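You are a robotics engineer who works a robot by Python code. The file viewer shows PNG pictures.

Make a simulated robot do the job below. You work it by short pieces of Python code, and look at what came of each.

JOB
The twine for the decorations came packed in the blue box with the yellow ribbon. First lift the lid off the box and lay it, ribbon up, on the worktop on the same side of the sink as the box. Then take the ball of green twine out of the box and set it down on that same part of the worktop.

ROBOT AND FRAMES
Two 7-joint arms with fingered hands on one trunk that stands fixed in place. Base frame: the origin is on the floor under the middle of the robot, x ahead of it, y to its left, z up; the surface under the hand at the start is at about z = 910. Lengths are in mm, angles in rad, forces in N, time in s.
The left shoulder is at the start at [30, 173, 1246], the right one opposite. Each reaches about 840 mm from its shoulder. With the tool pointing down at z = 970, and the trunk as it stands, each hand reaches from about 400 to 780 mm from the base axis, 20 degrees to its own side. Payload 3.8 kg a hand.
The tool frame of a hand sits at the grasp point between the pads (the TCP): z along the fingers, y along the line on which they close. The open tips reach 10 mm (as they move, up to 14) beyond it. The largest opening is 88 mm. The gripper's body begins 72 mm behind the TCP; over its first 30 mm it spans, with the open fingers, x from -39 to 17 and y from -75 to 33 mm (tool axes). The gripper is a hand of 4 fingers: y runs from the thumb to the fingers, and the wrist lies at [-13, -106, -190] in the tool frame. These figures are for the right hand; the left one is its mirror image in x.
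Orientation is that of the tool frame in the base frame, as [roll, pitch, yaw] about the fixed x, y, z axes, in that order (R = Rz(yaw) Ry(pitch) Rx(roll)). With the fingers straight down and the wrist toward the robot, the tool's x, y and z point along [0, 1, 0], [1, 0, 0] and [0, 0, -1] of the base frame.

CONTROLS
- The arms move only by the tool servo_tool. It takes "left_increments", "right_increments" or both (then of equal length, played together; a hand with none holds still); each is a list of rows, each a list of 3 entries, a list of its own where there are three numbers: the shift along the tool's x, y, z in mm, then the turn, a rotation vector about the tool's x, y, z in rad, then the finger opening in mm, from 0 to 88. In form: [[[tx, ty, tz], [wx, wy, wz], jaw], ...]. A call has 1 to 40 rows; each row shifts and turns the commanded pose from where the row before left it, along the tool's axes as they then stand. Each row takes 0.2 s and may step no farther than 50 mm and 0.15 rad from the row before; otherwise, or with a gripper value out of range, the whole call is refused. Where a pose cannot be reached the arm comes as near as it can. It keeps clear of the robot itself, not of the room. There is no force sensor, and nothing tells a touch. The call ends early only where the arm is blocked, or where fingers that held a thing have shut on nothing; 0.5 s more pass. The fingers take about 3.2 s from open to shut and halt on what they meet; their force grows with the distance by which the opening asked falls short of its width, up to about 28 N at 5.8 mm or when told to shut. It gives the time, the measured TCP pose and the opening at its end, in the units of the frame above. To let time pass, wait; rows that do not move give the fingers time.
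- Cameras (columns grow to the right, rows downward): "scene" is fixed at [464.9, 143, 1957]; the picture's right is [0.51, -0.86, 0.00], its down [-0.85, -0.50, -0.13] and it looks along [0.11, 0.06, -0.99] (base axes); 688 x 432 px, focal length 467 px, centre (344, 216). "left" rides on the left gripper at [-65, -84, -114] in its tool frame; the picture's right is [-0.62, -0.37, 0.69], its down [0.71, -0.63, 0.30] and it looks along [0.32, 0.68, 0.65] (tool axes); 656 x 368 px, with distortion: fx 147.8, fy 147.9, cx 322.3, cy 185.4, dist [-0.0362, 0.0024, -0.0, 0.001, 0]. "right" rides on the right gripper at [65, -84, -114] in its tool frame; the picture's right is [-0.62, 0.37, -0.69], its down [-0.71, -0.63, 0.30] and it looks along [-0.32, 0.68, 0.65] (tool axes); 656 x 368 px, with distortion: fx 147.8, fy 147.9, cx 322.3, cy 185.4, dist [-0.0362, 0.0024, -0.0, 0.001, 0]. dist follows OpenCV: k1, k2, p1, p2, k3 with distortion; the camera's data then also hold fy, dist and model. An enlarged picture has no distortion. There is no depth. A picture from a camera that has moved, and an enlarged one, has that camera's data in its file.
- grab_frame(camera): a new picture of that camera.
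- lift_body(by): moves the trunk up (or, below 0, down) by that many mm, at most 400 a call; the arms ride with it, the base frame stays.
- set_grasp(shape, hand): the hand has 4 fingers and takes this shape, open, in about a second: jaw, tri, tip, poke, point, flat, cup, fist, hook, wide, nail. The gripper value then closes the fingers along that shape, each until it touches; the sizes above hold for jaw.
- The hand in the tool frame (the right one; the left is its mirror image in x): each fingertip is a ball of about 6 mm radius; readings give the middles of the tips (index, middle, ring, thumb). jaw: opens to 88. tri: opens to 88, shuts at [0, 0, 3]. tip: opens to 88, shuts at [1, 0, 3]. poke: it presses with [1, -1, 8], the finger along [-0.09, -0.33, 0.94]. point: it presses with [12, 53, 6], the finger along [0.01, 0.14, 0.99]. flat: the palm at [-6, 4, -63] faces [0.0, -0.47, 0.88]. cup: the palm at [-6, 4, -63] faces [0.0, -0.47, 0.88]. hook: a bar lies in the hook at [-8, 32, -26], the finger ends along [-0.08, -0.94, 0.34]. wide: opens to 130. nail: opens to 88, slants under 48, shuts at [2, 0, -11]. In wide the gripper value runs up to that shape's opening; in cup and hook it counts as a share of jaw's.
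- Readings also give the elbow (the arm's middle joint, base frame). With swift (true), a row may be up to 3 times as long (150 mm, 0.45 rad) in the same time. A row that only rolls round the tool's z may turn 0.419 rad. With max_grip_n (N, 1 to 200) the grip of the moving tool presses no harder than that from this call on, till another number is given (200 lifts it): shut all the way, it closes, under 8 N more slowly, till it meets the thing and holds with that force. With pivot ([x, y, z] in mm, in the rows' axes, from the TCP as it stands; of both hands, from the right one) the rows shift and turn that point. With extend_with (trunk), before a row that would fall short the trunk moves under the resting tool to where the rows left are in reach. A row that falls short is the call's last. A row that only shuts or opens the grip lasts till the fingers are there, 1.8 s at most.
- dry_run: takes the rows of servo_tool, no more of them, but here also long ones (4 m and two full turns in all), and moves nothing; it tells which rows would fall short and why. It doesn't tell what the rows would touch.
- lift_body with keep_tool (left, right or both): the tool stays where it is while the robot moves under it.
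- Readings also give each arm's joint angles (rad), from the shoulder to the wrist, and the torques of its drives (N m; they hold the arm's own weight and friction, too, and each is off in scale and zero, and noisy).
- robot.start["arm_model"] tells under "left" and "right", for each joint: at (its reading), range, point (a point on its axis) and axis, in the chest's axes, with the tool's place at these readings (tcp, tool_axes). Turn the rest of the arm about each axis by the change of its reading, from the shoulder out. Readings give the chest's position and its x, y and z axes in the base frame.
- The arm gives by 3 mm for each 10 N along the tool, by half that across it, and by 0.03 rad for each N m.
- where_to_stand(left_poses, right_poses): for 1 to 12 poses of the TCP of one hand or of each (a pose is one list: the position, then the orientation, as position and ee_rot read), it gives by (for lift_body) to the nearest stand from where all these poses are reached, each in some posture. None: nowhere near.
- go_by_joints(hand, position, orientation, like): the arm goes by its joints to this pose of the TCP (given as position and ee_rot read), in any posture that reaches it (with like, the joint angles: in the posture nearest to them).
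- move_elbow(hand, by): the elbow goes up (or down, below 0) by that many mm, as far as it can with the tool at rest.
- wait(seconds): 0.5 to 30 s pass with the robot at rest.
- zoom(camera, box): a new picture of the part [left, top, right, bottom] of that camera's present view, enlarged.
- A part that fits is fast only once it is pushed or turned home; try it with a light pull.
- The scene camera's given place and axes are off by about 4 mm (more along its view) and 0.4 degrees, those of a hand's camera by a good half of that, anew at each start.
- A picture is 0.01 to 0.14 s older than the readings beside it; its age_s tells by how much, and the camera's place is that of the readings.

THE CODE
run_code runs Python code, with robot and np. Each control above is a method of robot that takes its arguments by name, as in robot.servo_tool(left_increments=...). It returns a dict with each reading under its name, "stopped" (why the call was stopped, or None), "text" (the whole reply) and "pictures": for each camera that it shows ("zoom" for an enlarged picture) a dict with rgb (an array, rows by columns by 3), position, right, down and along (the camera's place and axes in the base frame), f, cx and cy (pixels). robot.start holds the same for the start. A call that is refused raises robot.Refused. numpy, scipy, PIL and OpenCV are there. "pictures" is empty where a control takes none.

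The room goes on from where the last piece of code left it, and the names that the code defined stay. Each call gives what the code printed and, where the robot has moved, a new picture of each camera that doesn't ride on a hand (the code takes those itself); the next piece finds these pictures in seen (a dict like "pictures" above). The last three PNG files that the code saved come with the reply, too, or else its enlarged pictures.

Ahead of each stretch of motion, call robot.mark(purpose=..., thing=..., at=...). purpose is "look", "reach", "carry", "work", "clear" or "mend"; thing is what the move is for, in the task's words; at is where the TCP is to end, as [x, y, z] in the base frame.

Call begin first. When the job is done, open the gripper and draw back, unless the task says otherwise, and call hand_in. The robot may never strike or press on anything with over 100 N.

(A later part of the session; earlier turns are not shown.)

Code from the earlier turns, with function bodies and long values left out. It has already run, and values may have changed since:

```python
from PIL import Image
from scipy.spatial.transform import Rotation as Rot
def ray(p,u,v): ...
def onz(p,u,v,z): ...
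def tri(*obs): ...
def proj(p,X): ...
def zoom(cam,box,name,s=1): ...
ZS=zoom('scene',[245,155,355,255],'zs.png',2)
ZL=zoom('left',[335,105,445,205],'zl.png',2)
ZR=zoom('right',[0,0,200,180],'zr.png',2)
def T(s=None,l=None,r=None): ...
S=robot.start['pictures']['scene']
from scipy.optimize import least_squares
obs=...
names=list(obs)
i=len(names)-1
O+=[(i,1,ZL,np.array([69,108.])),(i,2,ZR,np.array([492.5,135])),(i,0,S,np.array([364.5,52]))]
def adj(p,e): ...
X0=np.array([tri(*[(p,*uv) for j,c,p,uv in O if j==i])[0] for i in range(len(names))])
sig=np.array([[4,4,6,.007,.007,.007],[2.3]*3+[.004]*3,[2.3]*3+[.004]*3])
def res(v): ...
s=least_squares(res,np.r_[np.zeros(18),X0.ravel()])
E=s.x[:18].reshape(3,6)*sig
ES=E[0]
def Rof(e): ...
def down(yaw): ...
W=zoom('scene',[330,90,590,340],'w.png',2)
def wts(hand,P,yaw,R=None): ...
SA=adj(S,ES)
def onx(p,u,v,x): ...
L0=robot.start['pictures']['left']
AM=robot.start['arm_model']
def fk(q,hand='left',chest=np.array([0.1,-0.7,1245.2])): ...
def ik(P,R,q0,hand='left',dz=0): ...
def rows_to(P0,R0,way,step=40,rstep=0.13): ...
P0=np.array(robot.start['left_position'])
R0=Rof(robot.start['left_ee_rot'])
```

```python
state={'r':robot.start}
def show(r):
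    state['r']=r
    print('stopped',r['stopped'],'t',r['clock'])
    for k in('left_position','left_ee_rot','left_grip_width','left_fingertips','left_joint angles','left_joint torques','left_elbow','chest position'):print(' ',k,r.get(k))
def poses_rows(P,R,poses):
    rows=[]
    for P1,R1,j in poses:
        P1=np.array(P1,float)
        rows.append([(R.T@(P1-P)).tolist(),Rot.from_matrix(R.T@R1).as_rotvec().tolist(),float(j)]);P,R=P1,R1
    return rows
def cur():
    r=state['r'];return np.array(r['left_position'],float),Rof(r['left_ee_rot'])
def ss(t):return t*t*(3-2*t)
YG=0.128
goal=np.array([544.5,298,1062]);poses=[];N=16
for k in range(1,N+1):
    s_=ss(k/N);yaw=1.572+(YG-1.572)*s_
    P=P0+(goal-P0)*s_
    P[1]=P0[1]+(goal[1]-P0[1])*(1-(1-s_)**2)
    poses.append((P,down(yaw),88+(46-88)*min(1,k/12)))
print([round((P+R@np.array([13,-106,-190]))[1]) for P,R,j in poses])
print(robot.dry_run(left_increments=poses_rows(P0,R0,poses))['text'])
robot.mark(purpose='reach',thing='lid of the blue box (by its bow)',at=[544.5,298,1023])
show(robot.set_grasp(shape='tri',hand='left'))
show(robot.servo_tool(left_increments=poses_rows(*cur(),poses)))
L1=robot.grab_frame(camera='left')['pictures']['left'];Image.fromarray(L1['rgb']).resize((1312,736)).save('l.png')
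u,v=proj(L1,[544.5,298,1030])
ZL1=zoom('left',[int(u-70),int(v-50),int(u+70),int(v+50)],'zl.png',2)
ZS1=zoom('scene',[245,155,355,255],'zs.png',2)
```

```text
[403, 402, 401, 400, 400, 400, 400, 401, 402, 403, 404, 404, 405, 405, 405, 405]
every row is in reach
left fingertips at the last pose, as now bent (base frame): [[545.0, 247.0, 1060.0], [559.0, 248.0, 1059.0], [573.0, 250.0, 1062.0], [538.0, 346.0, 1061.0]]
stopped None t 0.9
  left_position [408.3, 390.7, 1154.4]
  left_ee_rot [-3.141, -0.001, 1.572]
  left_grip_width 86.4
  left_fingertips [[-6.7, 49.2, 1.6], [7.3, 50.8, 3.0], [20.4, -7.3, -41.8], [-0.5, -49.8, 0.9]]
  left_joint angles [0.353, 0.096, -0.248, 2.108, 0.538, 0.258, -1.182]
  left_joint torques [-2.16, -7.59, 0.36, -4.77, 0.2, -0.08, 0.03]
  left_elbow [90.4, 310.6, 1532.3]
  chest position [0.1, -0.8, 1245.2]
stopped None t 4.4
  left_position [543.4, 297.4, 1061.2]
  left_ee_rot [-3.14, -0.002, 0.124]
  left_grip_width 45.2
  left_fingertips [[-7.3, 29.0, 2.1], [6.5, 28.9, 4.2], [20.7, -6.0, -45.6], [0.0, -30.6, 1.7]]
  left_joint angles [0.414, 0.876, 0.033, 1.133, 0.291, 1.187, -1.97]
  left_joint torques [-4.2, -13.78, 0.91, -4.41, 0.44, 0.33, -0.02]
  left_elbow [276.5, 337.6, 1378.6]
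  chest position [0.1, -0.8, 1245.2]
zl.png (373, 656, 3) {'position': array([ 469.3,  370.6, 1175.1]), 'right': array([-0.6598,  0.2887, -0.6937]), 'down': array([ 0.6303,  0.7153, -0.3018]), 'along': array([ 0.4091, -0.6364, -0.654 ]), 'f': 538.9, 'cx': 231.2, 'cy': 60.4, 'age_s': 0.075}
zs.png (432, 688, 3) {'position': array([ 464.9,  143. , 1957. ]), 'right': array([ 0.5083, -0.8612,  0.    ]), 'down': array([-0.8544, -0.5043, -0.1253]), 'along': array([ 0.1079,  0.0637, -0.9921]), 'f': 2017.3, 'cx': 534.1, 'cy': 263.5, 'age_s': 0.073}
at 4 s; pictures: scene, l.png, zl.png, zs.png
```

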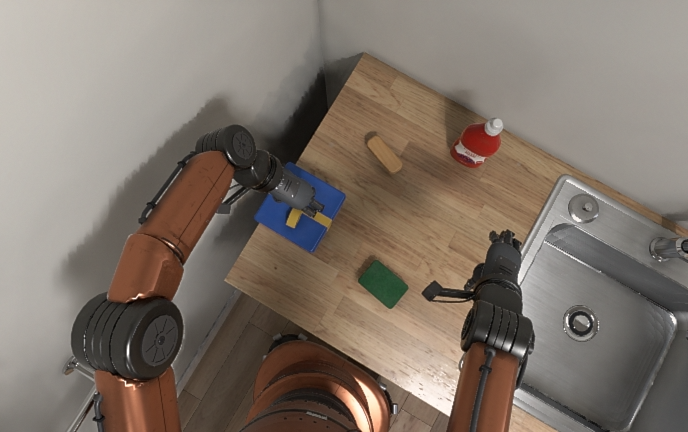

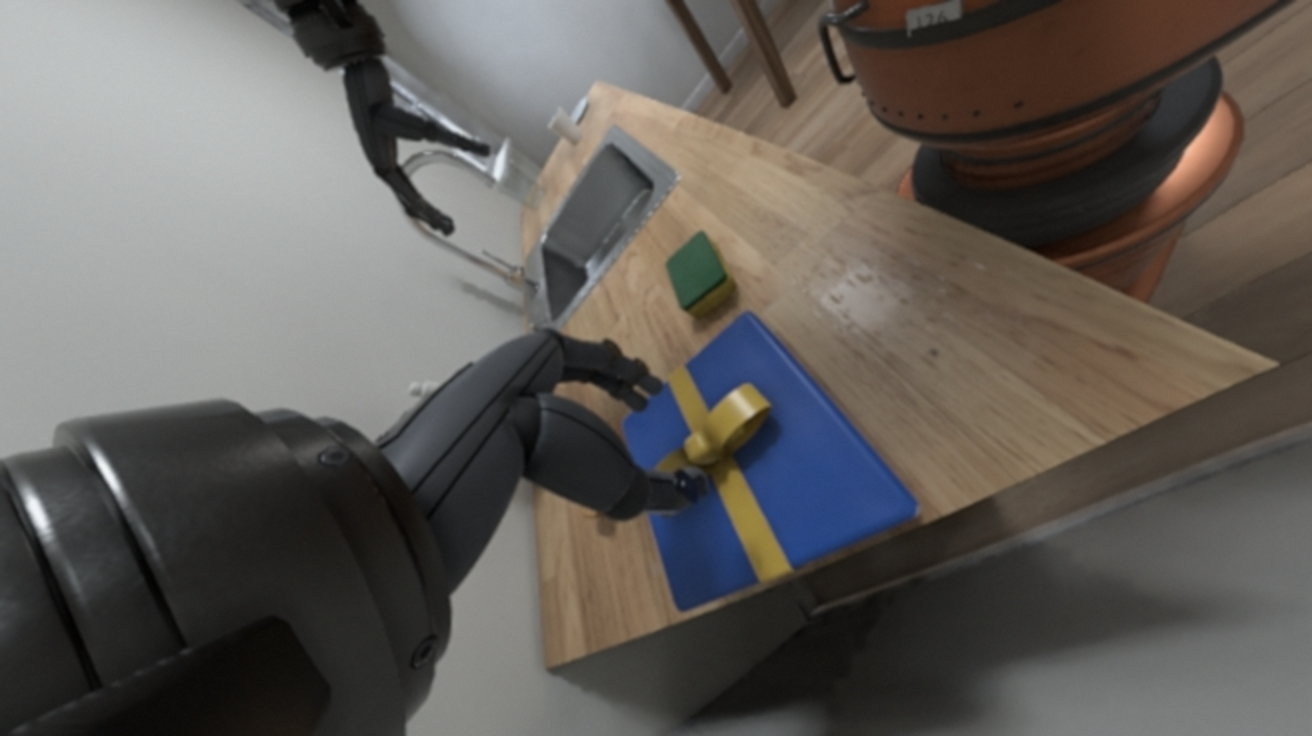

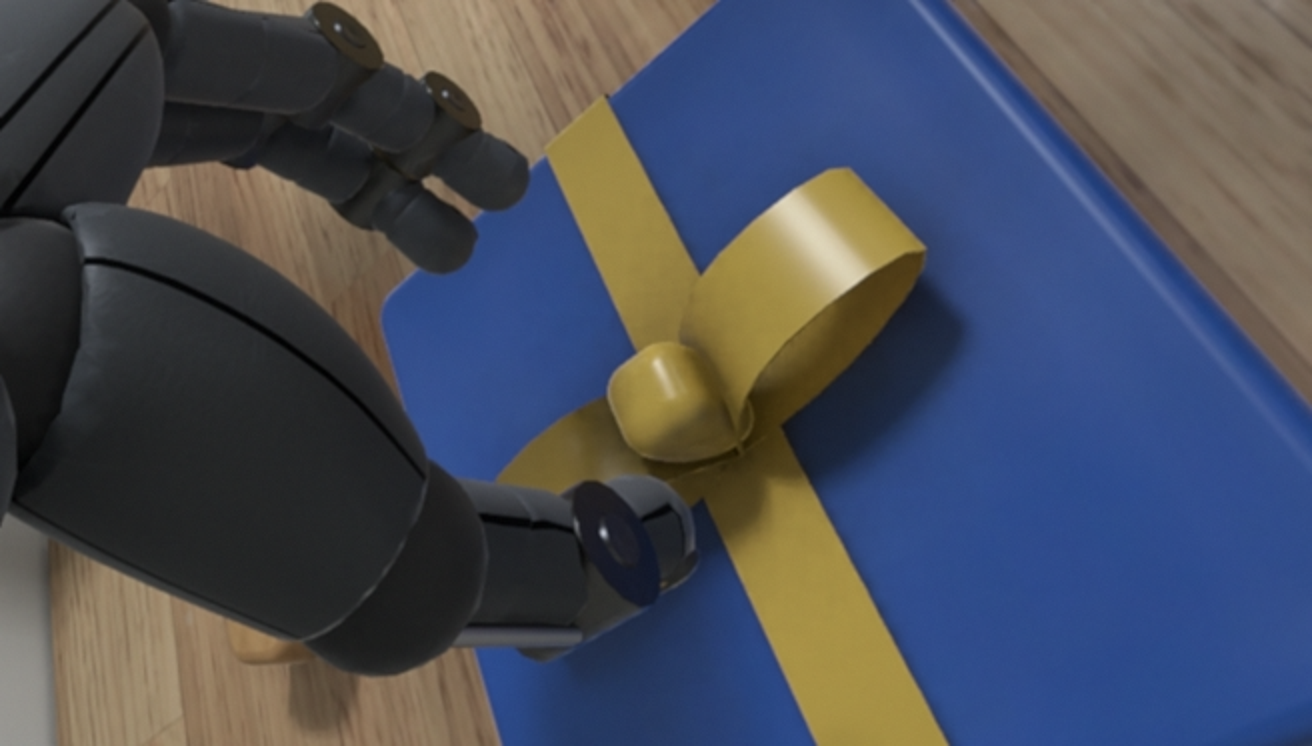

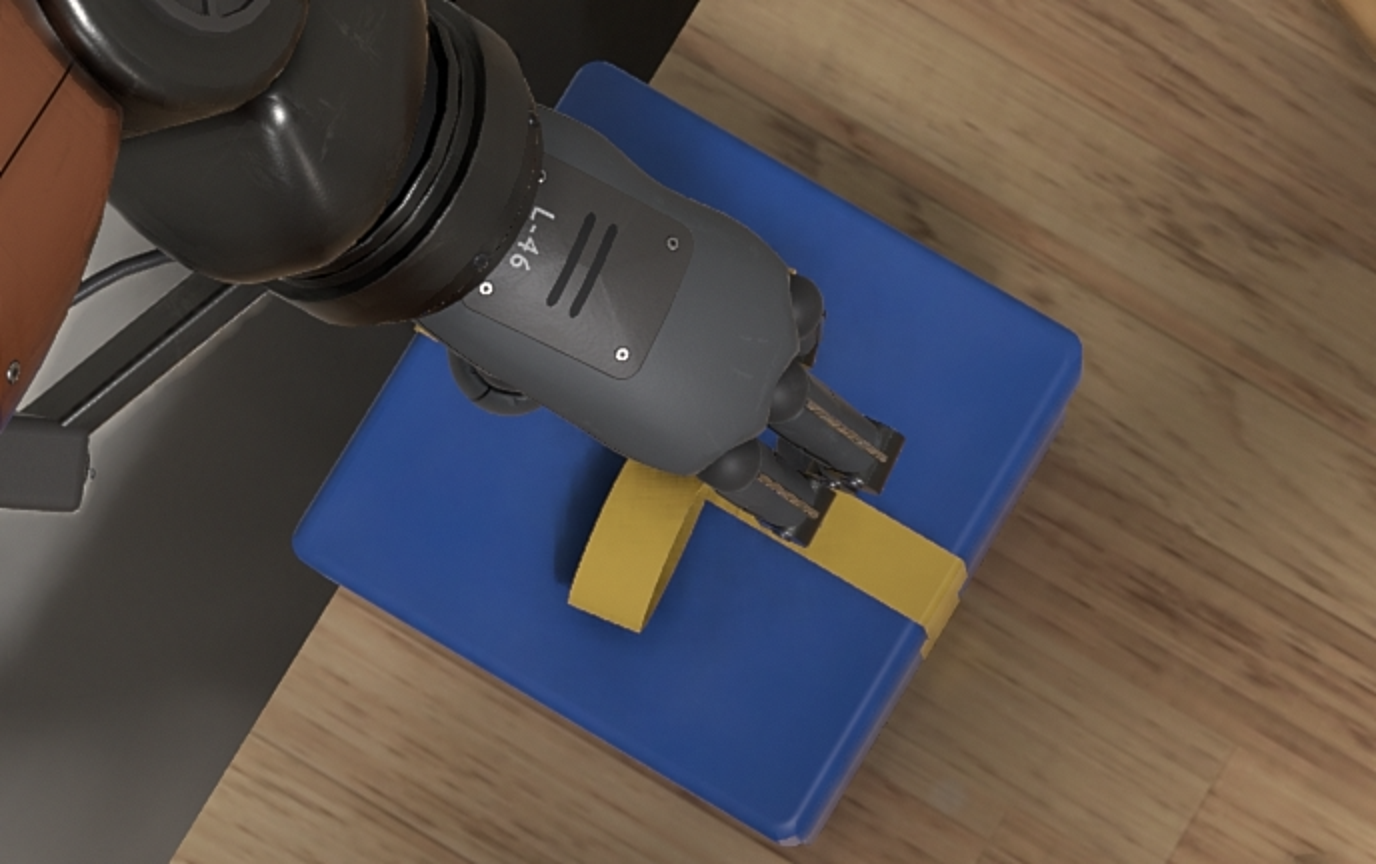

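```python
ZL1b=zoom('left',[300,140,480,320],'zl.png',2)
def adjc(p,e):  # error in the camera's own axes
    q=dict(p);C=np.array([p['right'],p['down'],p['along']]).T
    q['position']=p['position']+C@e[:3];C2=C@Rot.from_rotvec(e[3:]).as_matrix()
    q['right'],q['down'],q['along']=C2.T;return q
O2=O+[(names.index(n),1,ZL1,np.array(uv)/2) for n,uv in dict(rrf=(546,149),rrn=(605,95),bnr=(849,168),bnl=(926,250)).items()]
O2=[o for o in O2 if names[o[0]]!='knot' or o[1]<2]
P1,R1=cur();ft=np.array(state['r']['left_fingertips'])
K=[(P1+R1@ft[0],1,ZL1,np.array([494,176])/2),(P1+R1@ft[1],1,ZL1,np.array([442,239])/2)]
def res(v):
    E=v[:18].reshape(3,6)*sig;X=v[18:].reshape(-1,3)
    r=[v[:18]]
    for i,c,p,uv in O2:r.append((proj(adjc(p,E[c]),X[i])-uv)/1.2)
    for Xk,c,p,uv in K:r.append((proj(adjc(p,E[c]),Xk)-uv)/3)
    r.append([(X[-1,2]-910)/4])
    return np.concatenate(r)
s=least_squares(res,np.r_[np.zeros(18),X0.ravel()])
E=s.x[:18].reshape(3,6)*sig;print(E.round(4),s.cost)
XX=dict(zip(names,s.x[18:].reshape(-1,3)))
for n,x in XX.items():print(n,x.round(1))
print('centre',np.mean([XX[k] for k in('rlf','rln','rrf','rrn')],0),np.mean([XX[k] for k in('bfl','bfr','bnl','bnr')],0))
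for z in(1015,1020,1025):print(onz(adjc(ZL1,E[1]),678/2,403/2,z))
for Xk,c,p,uv in K:print(proj(adjc(p,E[c]),Xk),uv)
for u,v in [(653,724),(1000,426)]: print('box bottom',onz(adjc(ZL,E[1]),u/2,v/2,910))
for u,v in [(591,572),(390,626),(305,650)]: print('box bottom R',onz(adjc(ZR,E[2]),u/2,v/2,910))
```

```text
zl.png (373, 656, 3) {'position': array([ 469.3,  370.6, 1175.1]), 'right': array([-0.6598,  0.2887, -0.6937]), 'down': array([ 0.6303,  0.7153, -0.3018]), 'along': array([ 0.4091, -0.6364, -0.654 ]), 'f': 287.8, 'cx': 186.3, 'cy': 92.1, 'age_s': 0.075}
[[-8.9520e-01 -1.9129e+00  4.3503e+00  7.6000e-03 -1.1000e-03  4.9000e-03]
 [ 2.4720e-01 -2.1928e+00  1.3618e+00  3.5000e-03 -3.3000e-03 -9.0000e-04]
 [ 1.2948e+00 -9.9300e-02  9.6500e-01  1.1000e-03 -1.6000e-03 -1.1000e-03]] 10.985972306132535
rlf [ 555.9  367.9 1009.1]
rln [ 538.1  368.2 1008.6]
rrf [ 555.6  227.8 1008.2]
rrn [ 537.8  228.2 1008.4]
bfl [ 591.   313.1 1023. ]
bfr [ 594.   294.7 1021.1]
bnl [ 499.8  300.9 1020.5]
bnr [ 502.1  282.8 1020.5]
knot [ 546.9  298.  1024.3]
cfar [952.3 373.  905.6]
centre [ 546.82717231  298.02169858 1008.5539737 ] [ 546.72047564  297.89286731 1021.25991405]
[ 549.57108424  295.54439714 1015.        ]
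[ 547.0269583   297.82028822 1020.        ]
[ 544.48283235  300.09617931 1025.        ]
[245.9668463   87.93028332] [247.  88.]
[223.68248873 119.61316138] [221.  119.5]
box bottom [482.54712625 363.06587601 910.        ]
box bottom [481.19253357 234.0174836  910.        ]
box bottom R [610.60985065 231.23192655 910.        ]
box bottom R [555.71791205 231.49974474 910.        ]
box bottom R [537.15084933 231.22417281 910.        ]
at 4 s; pictures: zl.png
```

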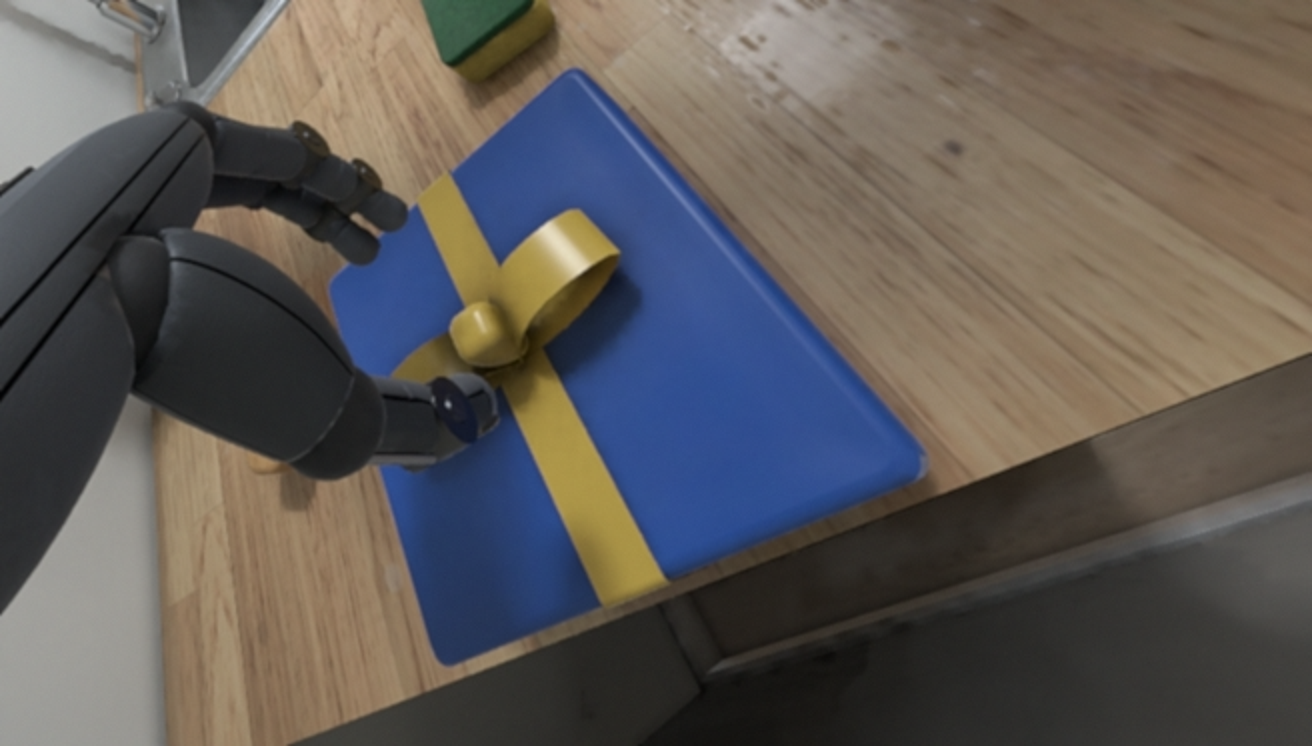

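```python
def line(Pa,Ra,Pb,Rb,n,j0,j1=None):
    j1=j0 if j1 is None else j1
    Pa=np.array(Pa,float);Pb=np.array(Pb,float);w=Rot.from_matrix(Ra.T@Rb).as_rotvec()
    return [(Pa+(Pb-Pa)*ss(k/n),Ra@Rot.from_rotvec(w*ss(k/n)).as_matrix(),j0+(j1-j0)*k/n) for k in range(1,n+1)]
robot.mark(purpose='reach',thing='lid of the blue box (by its bow)',at=[546.8,298,1021.5])
P,R=cur();G=np.array([546.8,298,1021.5])
poses=line(P,R,G,down(YG),5,36)
show(robot.servo_tool(left_increments=poses_rows(P,R,poses)))
ZL2=zoom('left',[285,160,405,260],'zl.png',2)
ZR2=zoom('right',[0,0,200,180],'zr.png',2)
```

```text
stopped None t 5.8
  left_position [548.5, 296.9, 1021.3]
  left_ee_rot [3.138, 0.006, 0.132]
  left_grip_width 36.1
  left_fingertips [[-7.1, 24.4, 4.2], [8.3, 24.2, 2.9], [20.7, -6.0, -45.6], [0.7, -24.5, 2.4]]
  left_joint angles [0.435, 0.963, 0.038, 1.093, 0.293, 1.15, -1.99]
  left_joint torques [-4.15, -14.39, 0.84, -4.34, 0.44, 0.24, 0.01]
  left_elbow [285.0, 337.2, 1350.3]
  chest position [0.2, -0.8, 1245.2]
zl.png (373, 656, 3) {'position': array([ 473.5,  369.8, 1136.2]), 'right': array([-0.6676,  0.2799, -0.6899]), 'down': array([ 0.6217,  0.7195, -0.3096]), 'along': array([ 0.4097, -0.6356, -0.6543]), 'f': 542.4, 'cx': 242.7, 'cy': 94.1, 'age_s': 0.073}
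zr.png (373, 656, 3) {'position': array([ 522.4,   28.6, 1281.8]), 'right': array([ 0.3687, -0.6193,  0.6932]), 'down': array([-0.63  , -0.7148, -0.3034]), 'along': array([ 0.6835, -0.3248, -0.6538]), 'f': 263.0, 'cx': 685.2, 'cy': 382.8, 'age_s': 0.097}
at 6 s; pictures: scene, zl.png, zr.png
```

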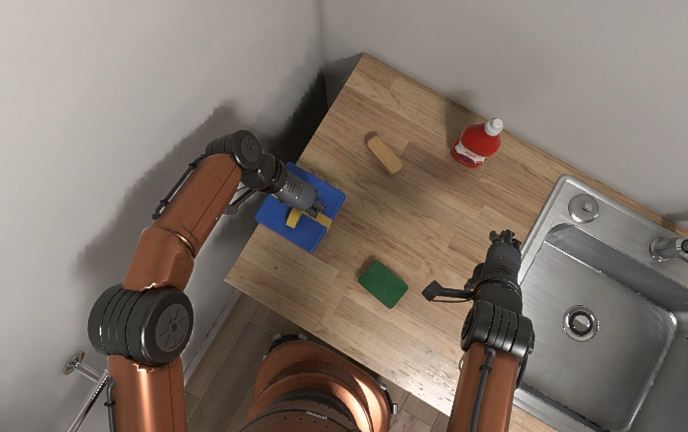

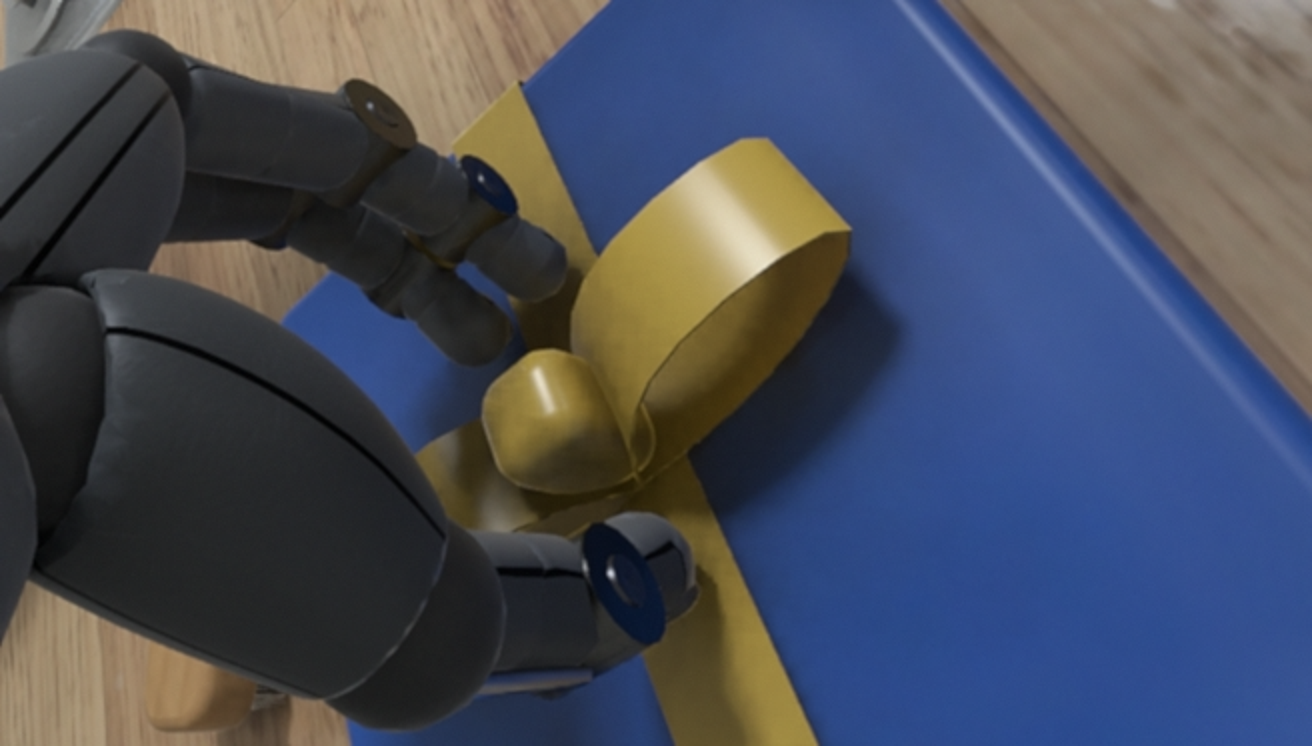

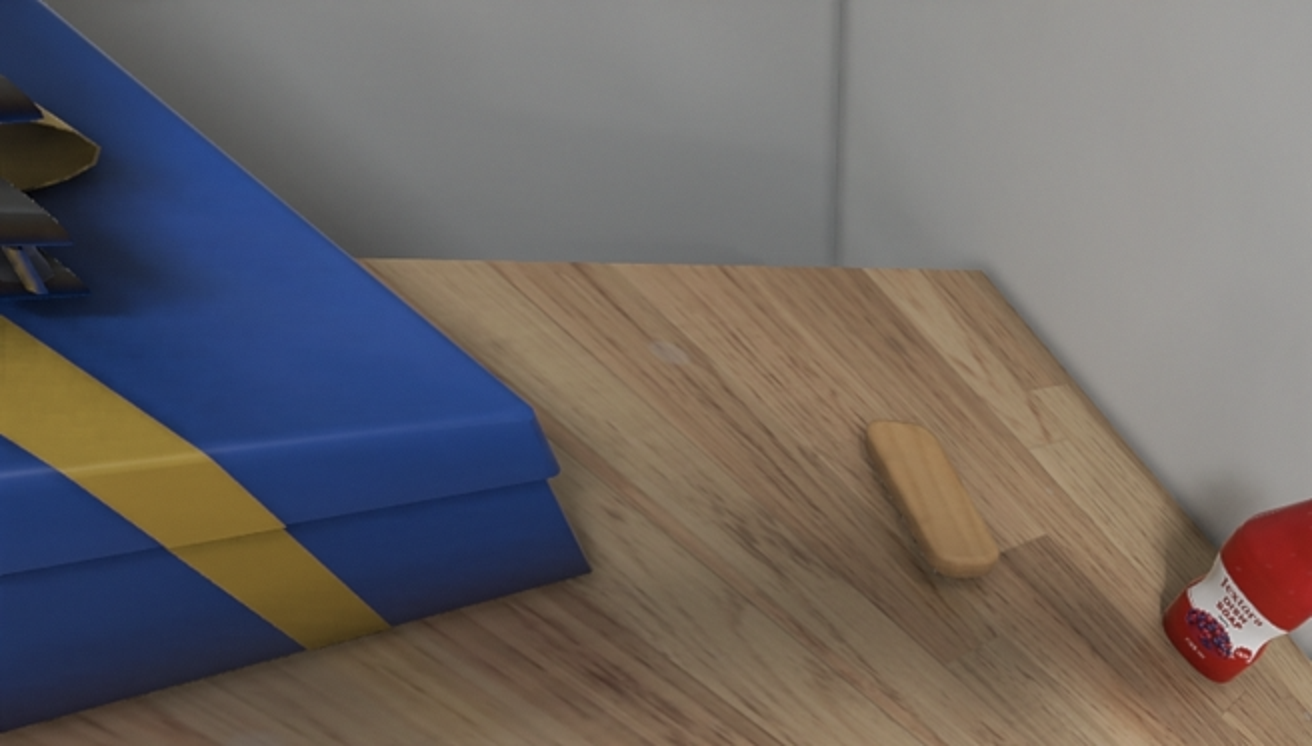

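```python
def ony(p,u,v,y):
    o,d=ray(p,u,v);return o+d*(y-o[1])/d[1]
ZRa=adjc(ZR,E[2])
print('skirt',ony(ZRa,207/2,456/2,228),ony(ZRa,287/2,528/2,228),ony(ZRa,167/2,549/2,228))
P,R=cur()
rows=[[(R.T@np.array([-1.5,0.8,0])).tolist(),[0,0,0],30],[[0,0,0],[0,0,0],0]]
r=robot.servo_tool(left_increments=rows,max_grip_n=14);show(r);print(r['text'])
ZL3=zoom('left',[285,160,405,260],'zl.png',2)
ZR3=zoom('right',[0,0,200,180],'zr.png',2)
```

```text
skirt [ 555.73272946  228.         1008.20602511] [555.89042575 228.         976.96801758] [537.47810998 228.         977.1932294 ]
stopped None t 7.9
  left_position [547.0, 297.2, 1021.8]
  left_ee_rot [3.14, 0.005, 0.133]
  left_grip_width 9.7
  left_fingertips [[-6.6, 9.5, 4.0], [7.8, 11.6, 2.7], [20.9, -5.8, -50.0], [1.3, -13.1, 1.7]]
  left_joint angles [0.436, 0.96, 0.038, 1.1, 0.293, 1.148, -1.993]
  left_joint torques [-4.42, -13.7, 1.04, -4.48, 0.54, 0.44, 0.05]
  left_elbow [291.6, 337.8, 1351.6]
  chest position [0.2, -0.7, 1245.2]
clock: 7.9
left_position: [547.0, 297.2, 1021.8]
left_ee_rot: [3.14, 0.005, 0.133]
left_grip_width: 9.7
left_shape: tri
left_fingertips: [[-6.6, 9.5, 4.0], [7.8, 11.6, 2.7], [20.9, -5.8, -50.0], [1.3, -13.1, 1.7]]
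left_joint angles: [0.436, 0.96, 0.038, 1.1, 0.293, 1.148, -1.993]
left_joint torques: [-4.42, -13.7, 1.04, -4.48, 0.54, 0.44, 0.05]
left_elbow: [291.6, 337.8, 1351.6]
right_position: [606.9, -35.1, 1169.5]
right_ee_rot: [3.141, 0.001, 1.571]
right_grip_width: 87.6
right_shape: jaw
right_fingertips: [[4.3, 48.8, 1.1], [-8.4, 51.0, 2.4], [-22.8, 49.3, -0.5], [0.1, -50.6, 1.4]]
right_joint angles: [-0.792, 0.857, -0.752, 1.513, 0.094, 0.386, 0.202]
right_joint torques: [-4.84, -12.26, -1.14, -4.18, 0.06, -0.51, -0.03]
right_elbow: [229.7, -80.3, 1482.4]
left joints allow a turn about the tool's z of: [0.698, -4.363]
trunk travel left (down, up): [-252.0, 338.0]
chest position: [0.2, -0.7, 1245.2]
chest axes: [[1.0, 0.0, -0.0003], [0.0, 1.0, -0.0002], [0.0003, 0.0002, 1.0]]
zl.png (373, 656, 3) {'position': array([ 471.3,  371.3, 1134.3]), 'right': array([-0.6675,  0.2808, -0.6896]), 'down': array([ 0.6226,  0.7185, -0.3101]), 'along': array([ 0.4084, -0.6364, -0.6544]), 'f': 542.4, 'cx': 242.7, 'cy': 94.1, 'age_s': 0.087}
zr.png (373, 656, 3) {'position': array([ 522.4,   28.8, 1281.8]), 'right': array([ 0.3688, -0.6192,  0.6933]), 'down': array([-0.63  , -0.7149, -0.3033]), 'along': array([ 0.6835, -0.3249, -0.6537]), 'f': 263.0, 'cx': 685.2, 'cy': 382.8, 'age_s': 0.077}
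at 8 s; pictures: scene, zl.png, zr.png
```

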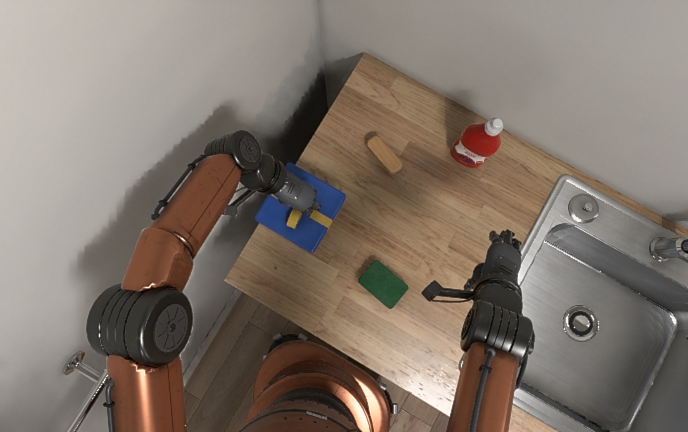

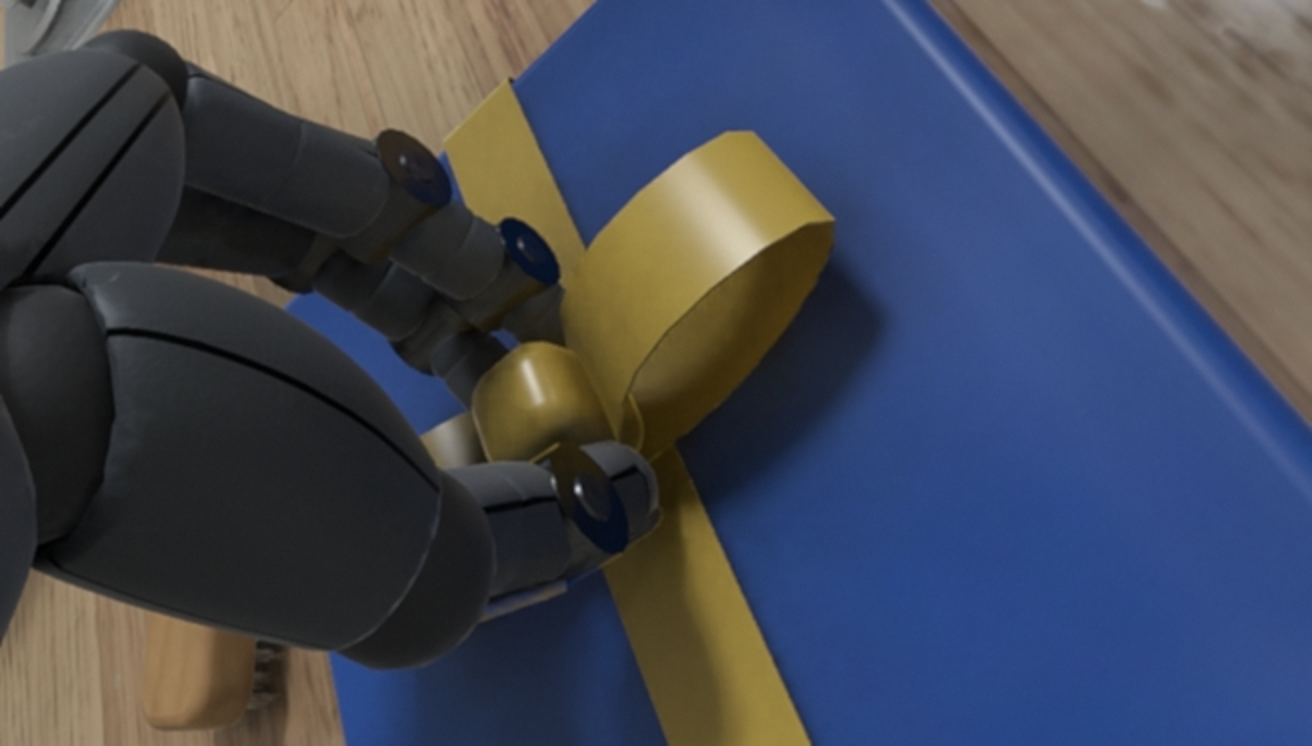

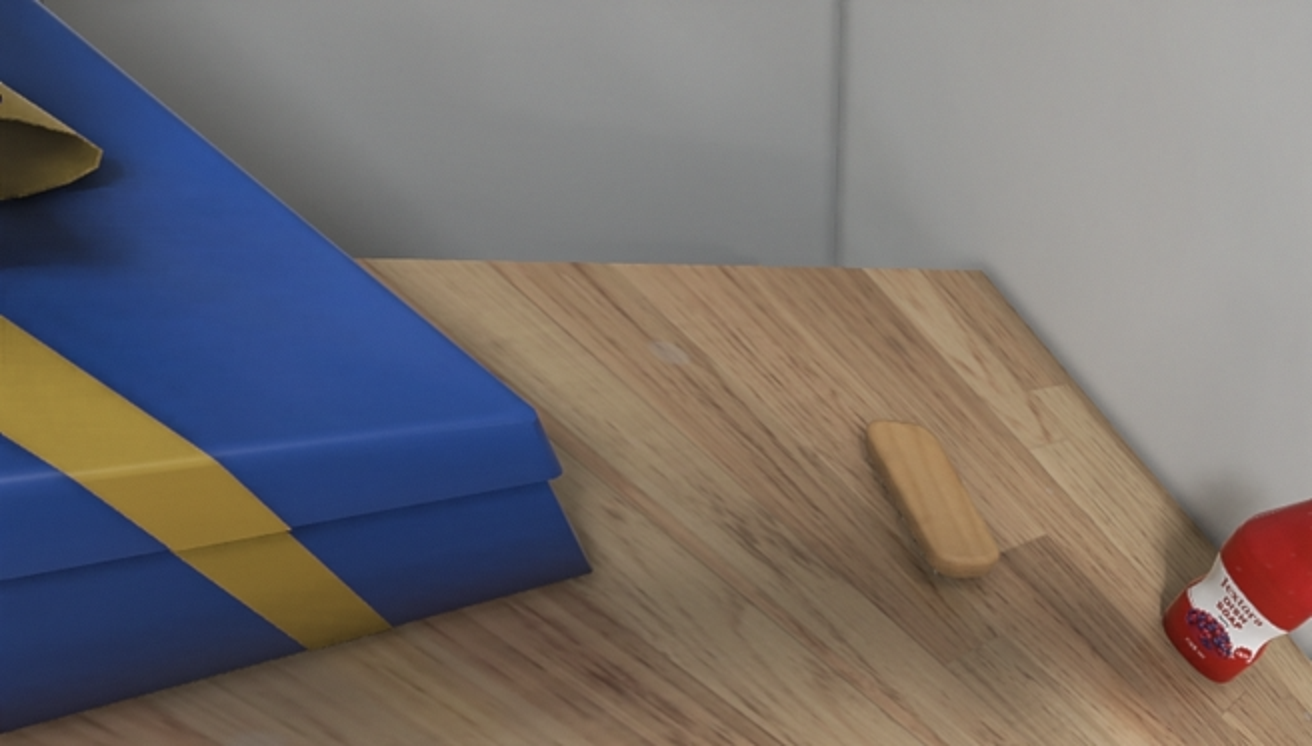

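```python
robot.mark(purpose='carry',thing='lid of the blue box',at=[640,45,954])
P,R=cur()
poses=line(P,R,P+[0,0,56],R,8,0)
show(robot.servo_tool(left_increments=poses_rows(P,R,poses)))
ZL4=zoom('left',[285,160,405,260],'zl.png',2)
ZR4=zoom('right',[0,0,200,180],'zr.png',2)
L4=robot.grab_frame(camera='left')['pictures']['left'];Image.fromarray(L4['rgb']).resize((1312,736)).save('l.png')
```

```text
stopped None t 10.0
  left_position [545.6, 298.1, 1078.3]
  left_ee_rot [3.14, 0.005, 0.133]
  left_grip_width 9.3
  left_fingertips [[-8.1, 9.4, 3.1], [6.9, 10.7, 3.2], [21.2, -3.2, -54.9], [0.3, -14.4, 2.5]]
  left_joint angles [0.408, 0.862, 0.044, 1.107, 0.284, 1.225, -1.932]
  left_joint torques [-4.35, -14.37, 0.9, -4.61, 0.53, 0.24, 0.07]
  left_elbow [276.9, 335.3, 1383.5]
  chest position [0.2, -0.7, 1245.2]
zl.png (373, 656, 3) {'position': array([ 471.6,  370.9, 1191.8]), 'right': array([-0.6662,  0.2823, -0.6903]), 'down': array([ 0.6241,  0.7178, -0.3088]), 'along': array([ 0.4083, -0.6366, -0.6543]), 'f': 542.4, 'cx': 242.7, 'cy': 94.1, 'age_s': 0.084}
zr.png (373, 656, 3) {'position': array([ 522.4,   28.8, 1281.8]), 'right': array([ 0.3688, -0.6192,  0.6933]), 'down': array([-0.63  , -0.7149, -0.3033]), 'along': array([ 0.6835, -0.3249, -0.6537]), 'f': 263.0, 'cx': 685.2, 'cy': 382.8, 'age_s': 0.074}
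at 10 s; pictures: scene, zl.png, zr.png, l.png
```

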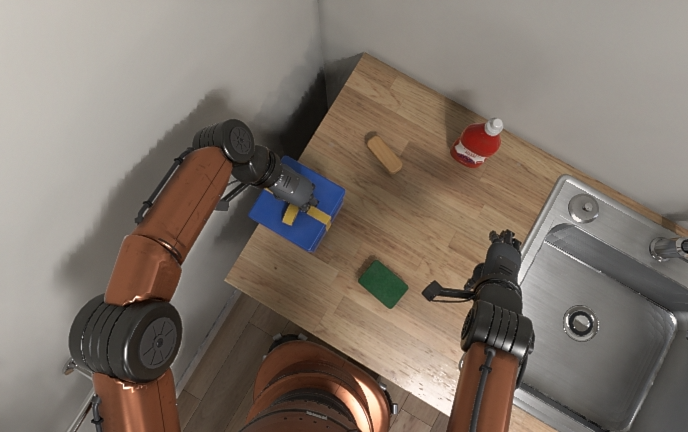

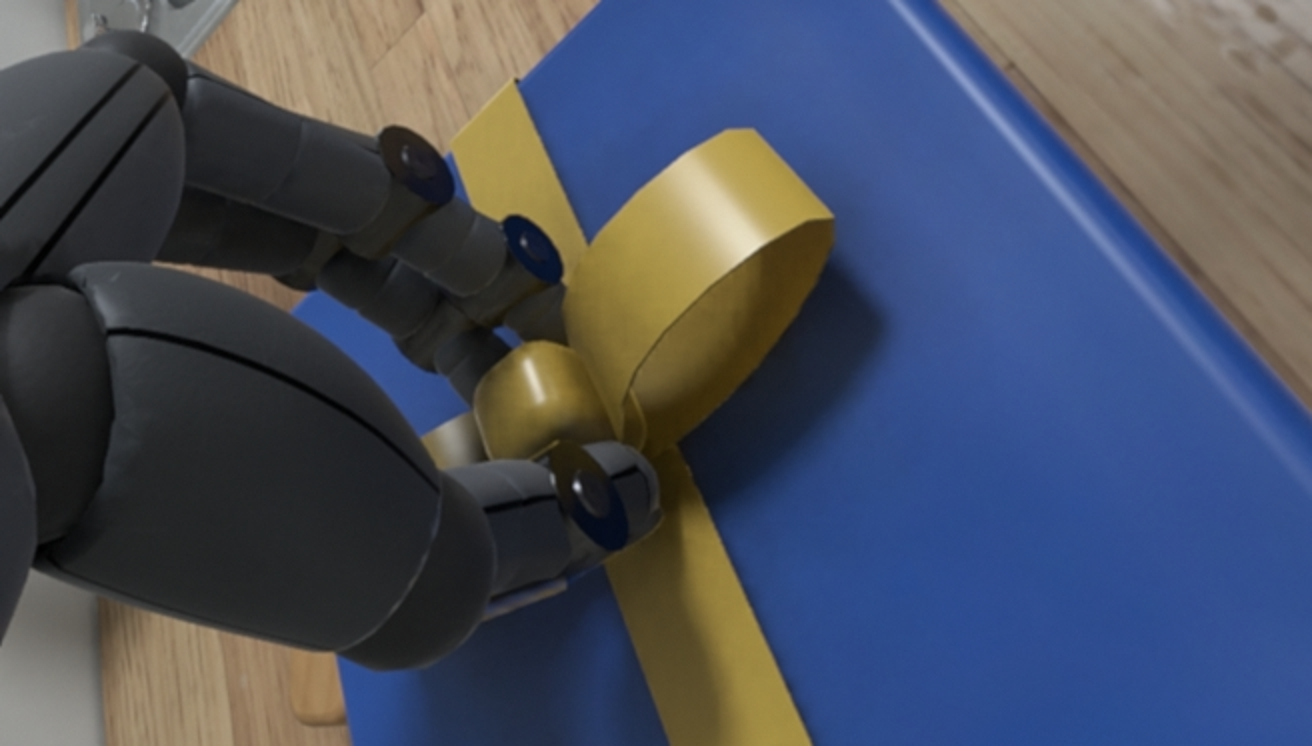

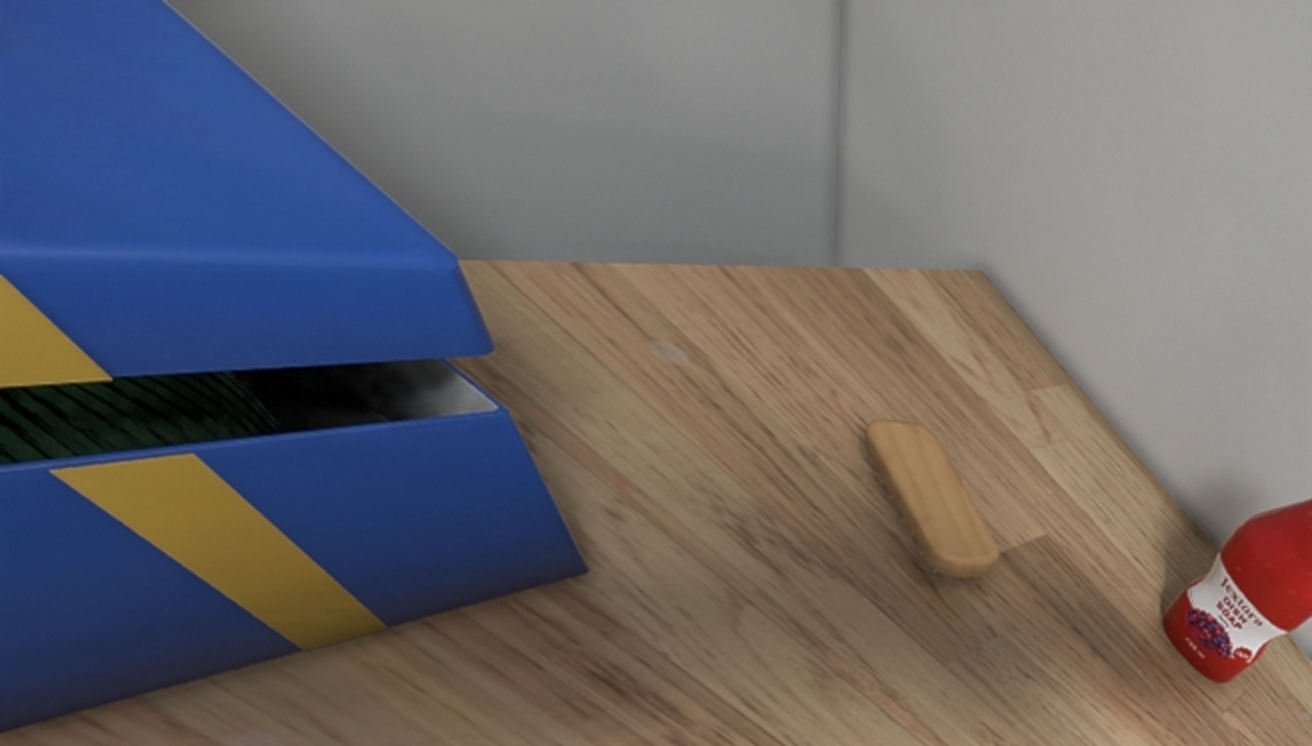

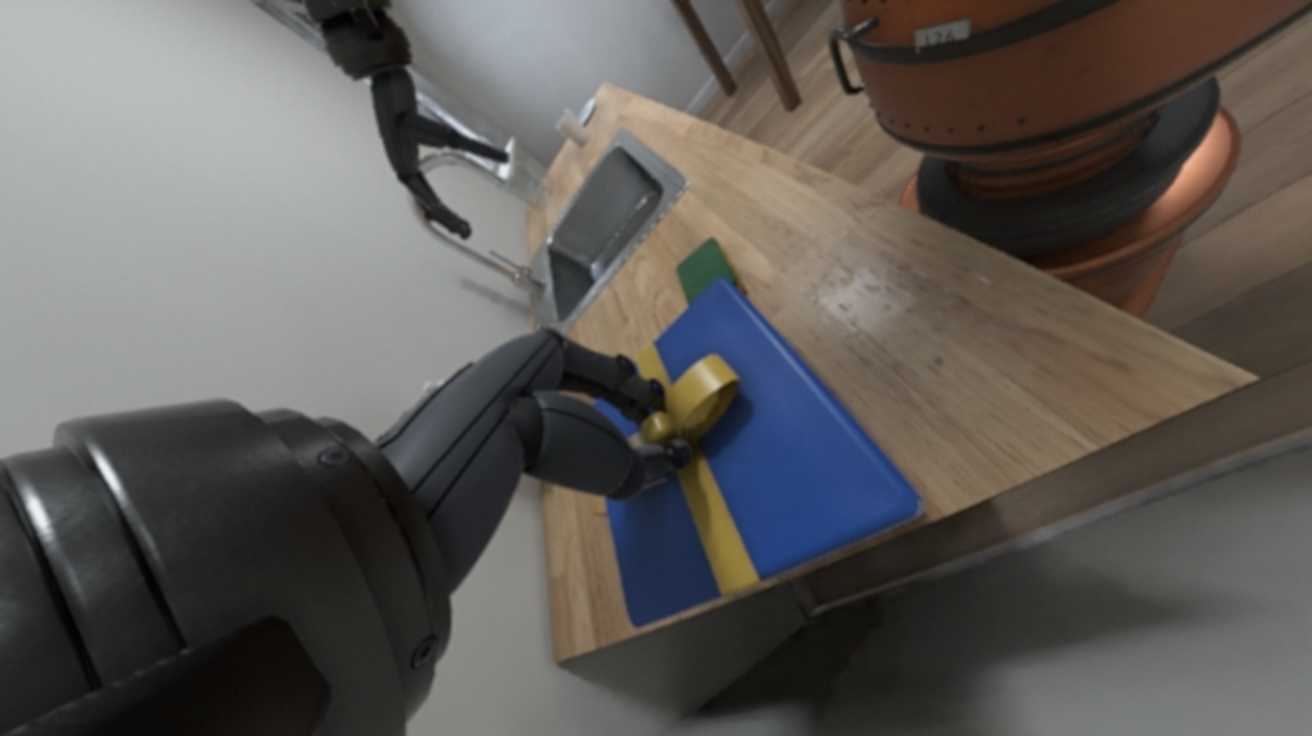

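```python
A0=lambda p:adjc(p,E[0]);A1=lambda p:adjc(p,E[1]);A2=lambda p:adjc(p,E[2])
print('dark spot',tri((A1(ZL),1067/2,733/2),(A1(ZL1b),953/2,148/2),(A0(W),25,308)))
print('light spot',tri((A2(ZR),334,176),(A0(W),121.5,94),(A1(ZL1b),393/2,578/2)))
print('plank corner',tri((A2(ZR),1046/2,536/2),(A0(W),512/2,178/2)))
sp=np.array([onz(A0(W),u/2,v/2,938) for u,v in[(398,585),(512,682),(449,759),(334,661)]]);print(sp.round())
br=np.array([onz(A0(W),u/2,v/2,940) for u,v in[(366,180),(402,154),(492,256),(452,294)]]);print(br.round())
def clear(c,ang,pts):
    Rm=Rot.from_euler('z',ang).as_matrix()[:2,:2]
    q=np.concatenate([np.linspace(pts[i,:2],pts[(i+1)%4,:2],30) for i in range(4)])
    d=np.maximum(abs((q-c)@Rm)-70,0);return np.linalg.norm(d,axis=1).min().round()
from scipy.interpolate import CubicSpline
def bez(ctrl,t):
    c=np.array(ctrl,float)
    while len(c)>1:c=c[:-1]*(1-t)+c[1:]*t
    return c[0]
def curve(ctrl,Ra,Rb,n,j0,j1=None,rf=1.0):
    j1=j0 if j1 is None else j1;w=Rot.from_matrix(Ra.T@Rb).as_rotvec()
    return [(bez(ctrl,ss(k/n)),Ra@Rot.from_rotvec(w*ss(min(1,k/n/rf))).as_matrix(),j0+(j1-j0)*min(1,k/n/rf)) for k in range(1,n+1)]
P,R=cur()
for c,a in(((640,45),0),((640,45),0.3),((640,45),0.6),((635,50),0.3),((635,50),0.5),((645,30),0.6),((645,30),0.85)):
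    Rb=Rot.from_euler('z',a).as_matrix()@R
    poses=curve([P,[580,190,1085],[c[0],c[1],1090],[c[0],c[1],1060],[c[0],c[1],951]],R,Rb,18,0,rf=.8)
    print(c,a,clear(np.array(c),a,sp),clear(np.array(c),a,br),robot.dry_run(left_increments=poses_rows(P,R,poses))['text'].split('\n')[0])
```

```text
dark spot (array([408.9, 289.4, 909.3]), [0.2, 0.6, 0.6])
light spot (array([715.1, 326. , 907.7]), [0.5, 0.8, 0.5])
plank corner (array([812.5, 174.9, 906.3]), [0.2, 0.2])
[[536. 107. 938.]
 [520.  16. 938.]
 [459.  27. 938.]
 [475. 118. 938.]]
[[753. 255. 940.]
 [779. 243. 940.]
 [750. 160. 940.]
 [715. 170. 940.]]
(640, 45) 0 34.0 54.0 every row is in reach
(640, 45) 0.3 19.0 47.0 every row is in reach
(640, 45) 0.6 14.0 62.0 every row is in reach
(635, 50) 0.3 13.0 47.0 every row is in reach
(635, 50) 0.5 9.0 58.0 every row is in reach
(645, 30) 0.6 22.0 67.0 every row is in reach
(645, 30) 0.85 25.0 81.0 every row is in reach
at 10 s; pictures: scene
```

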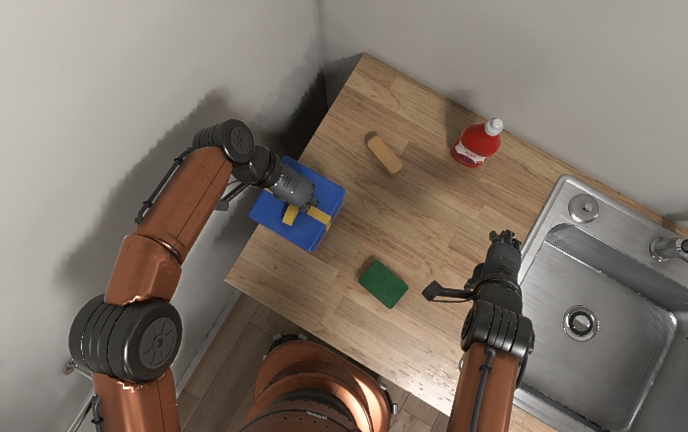

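```python
P,R=cur();c=(640,45)
poses=curve([P,[580,190,1085],[c[0],c[1],1090],[c[0],c[1],1060],[c[0],c[1],956]],R,R,18,0)
poses[-1]=(np.array([640,45,955.5]),R,0)
poses.append((np.array([640,45,953]),R,0))
print([(p.round().tolist()) for p,_,_ in poses])
assert all(p[2]-45>1020 for p,_,_ in poses if p[1]>145)
robot.mark(purpose='carry',thing='lid of the blue box',at=[640,45,953])
show(robot.servo_tool(left_increments=poses_rows(P,R,poses)))
ZL5=zoom('left',[285,160,405,260],'zl.png',2)
R5=robot.grab_frame(camera='right')['pictures']['right'];Image.fromarray(R5['rgb']).resize((1312,736)).save('r.png')
ZL5b=zoom('left',[300,130,500,320],'zl2.png',2)
```

```text
[[547.0, 294.0, 1079.0], [550.0, 283.0, 1079.0], [557.0, 265.0, 1080.0], [565.0, 241.0, 1081.0], [575.0, 213.0, 1082.0], [586.0, 182.0, 1082.0], [598.0, 151.0, 1081.0], [609.0, 122.0, 1078.0], [619.0, 97.0, 1072.0], [627.0, 77.0, 1063.0], [633.0, 63.0, 1052.0], [636.0, 54.0, 1037.0], [639.0, 48.0, 1020.0], [640.0, 46.0, 1002.0], [640.0, 45.0, 984.0], [640.0, 45.0, 970.0], [640.0, 45.0, 960.0], [640.0, 45.0, 956.0], [640, 45, 953]]
stopped None t 14.4
  left_position [641.1, 44.2, 953.3]
  left_ee_rot [3.138, 0.0, 0.131]
  left_grip_width 9.2
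  left_fingertips [[-8.1, 9.4, 3.1], [6.9, 10.7, 3.2], [21.2, -3.2, -54.9], [-2.2, -13.6, 3.2]]
  left_joint angles [0.038, 1.504, 0.056, 0.497, 0.274, 1.084, -1.613]
  left_joint torques [-4.91, -15.31, 0.26, -5.2, 0.44, 0.21, 0.09]
  left_elbow [356.2, 178.2, 1230.3]
  chest position [0.6, 0.5, 1245.6]
zl.png (373, 656, 3) {'position': array([ 565.4,  118.1, 1065.5]), 'right': array([-0.6624,  0.2816, -0.6942]), 'down': array([ 0.6255,  0.7178, -0.3057]), 'along': array([ 0.4121, -0.6367, -0.6517]), 'f': 542.4, 'cx': 242.7, 'cy': 94.1, 'age_s': 0.078}
zl2.png (373, 656, 3) {'position': array([ 565.4,  118.1, 1065.5]), 'right': array([-0.6624,  0.2816, -0.6942]), 'down': array([ 0.6255,  0.7178, -0.3057]), 'along': array([ 0.4121, -0.6367, -0.6517]), 'f': 270.0, 'cx': 173.6, 'cy': 106.7, 'age_s': 0.078}
at 14 s; pictures: scene, zl.png, r.png, zl2.png
```

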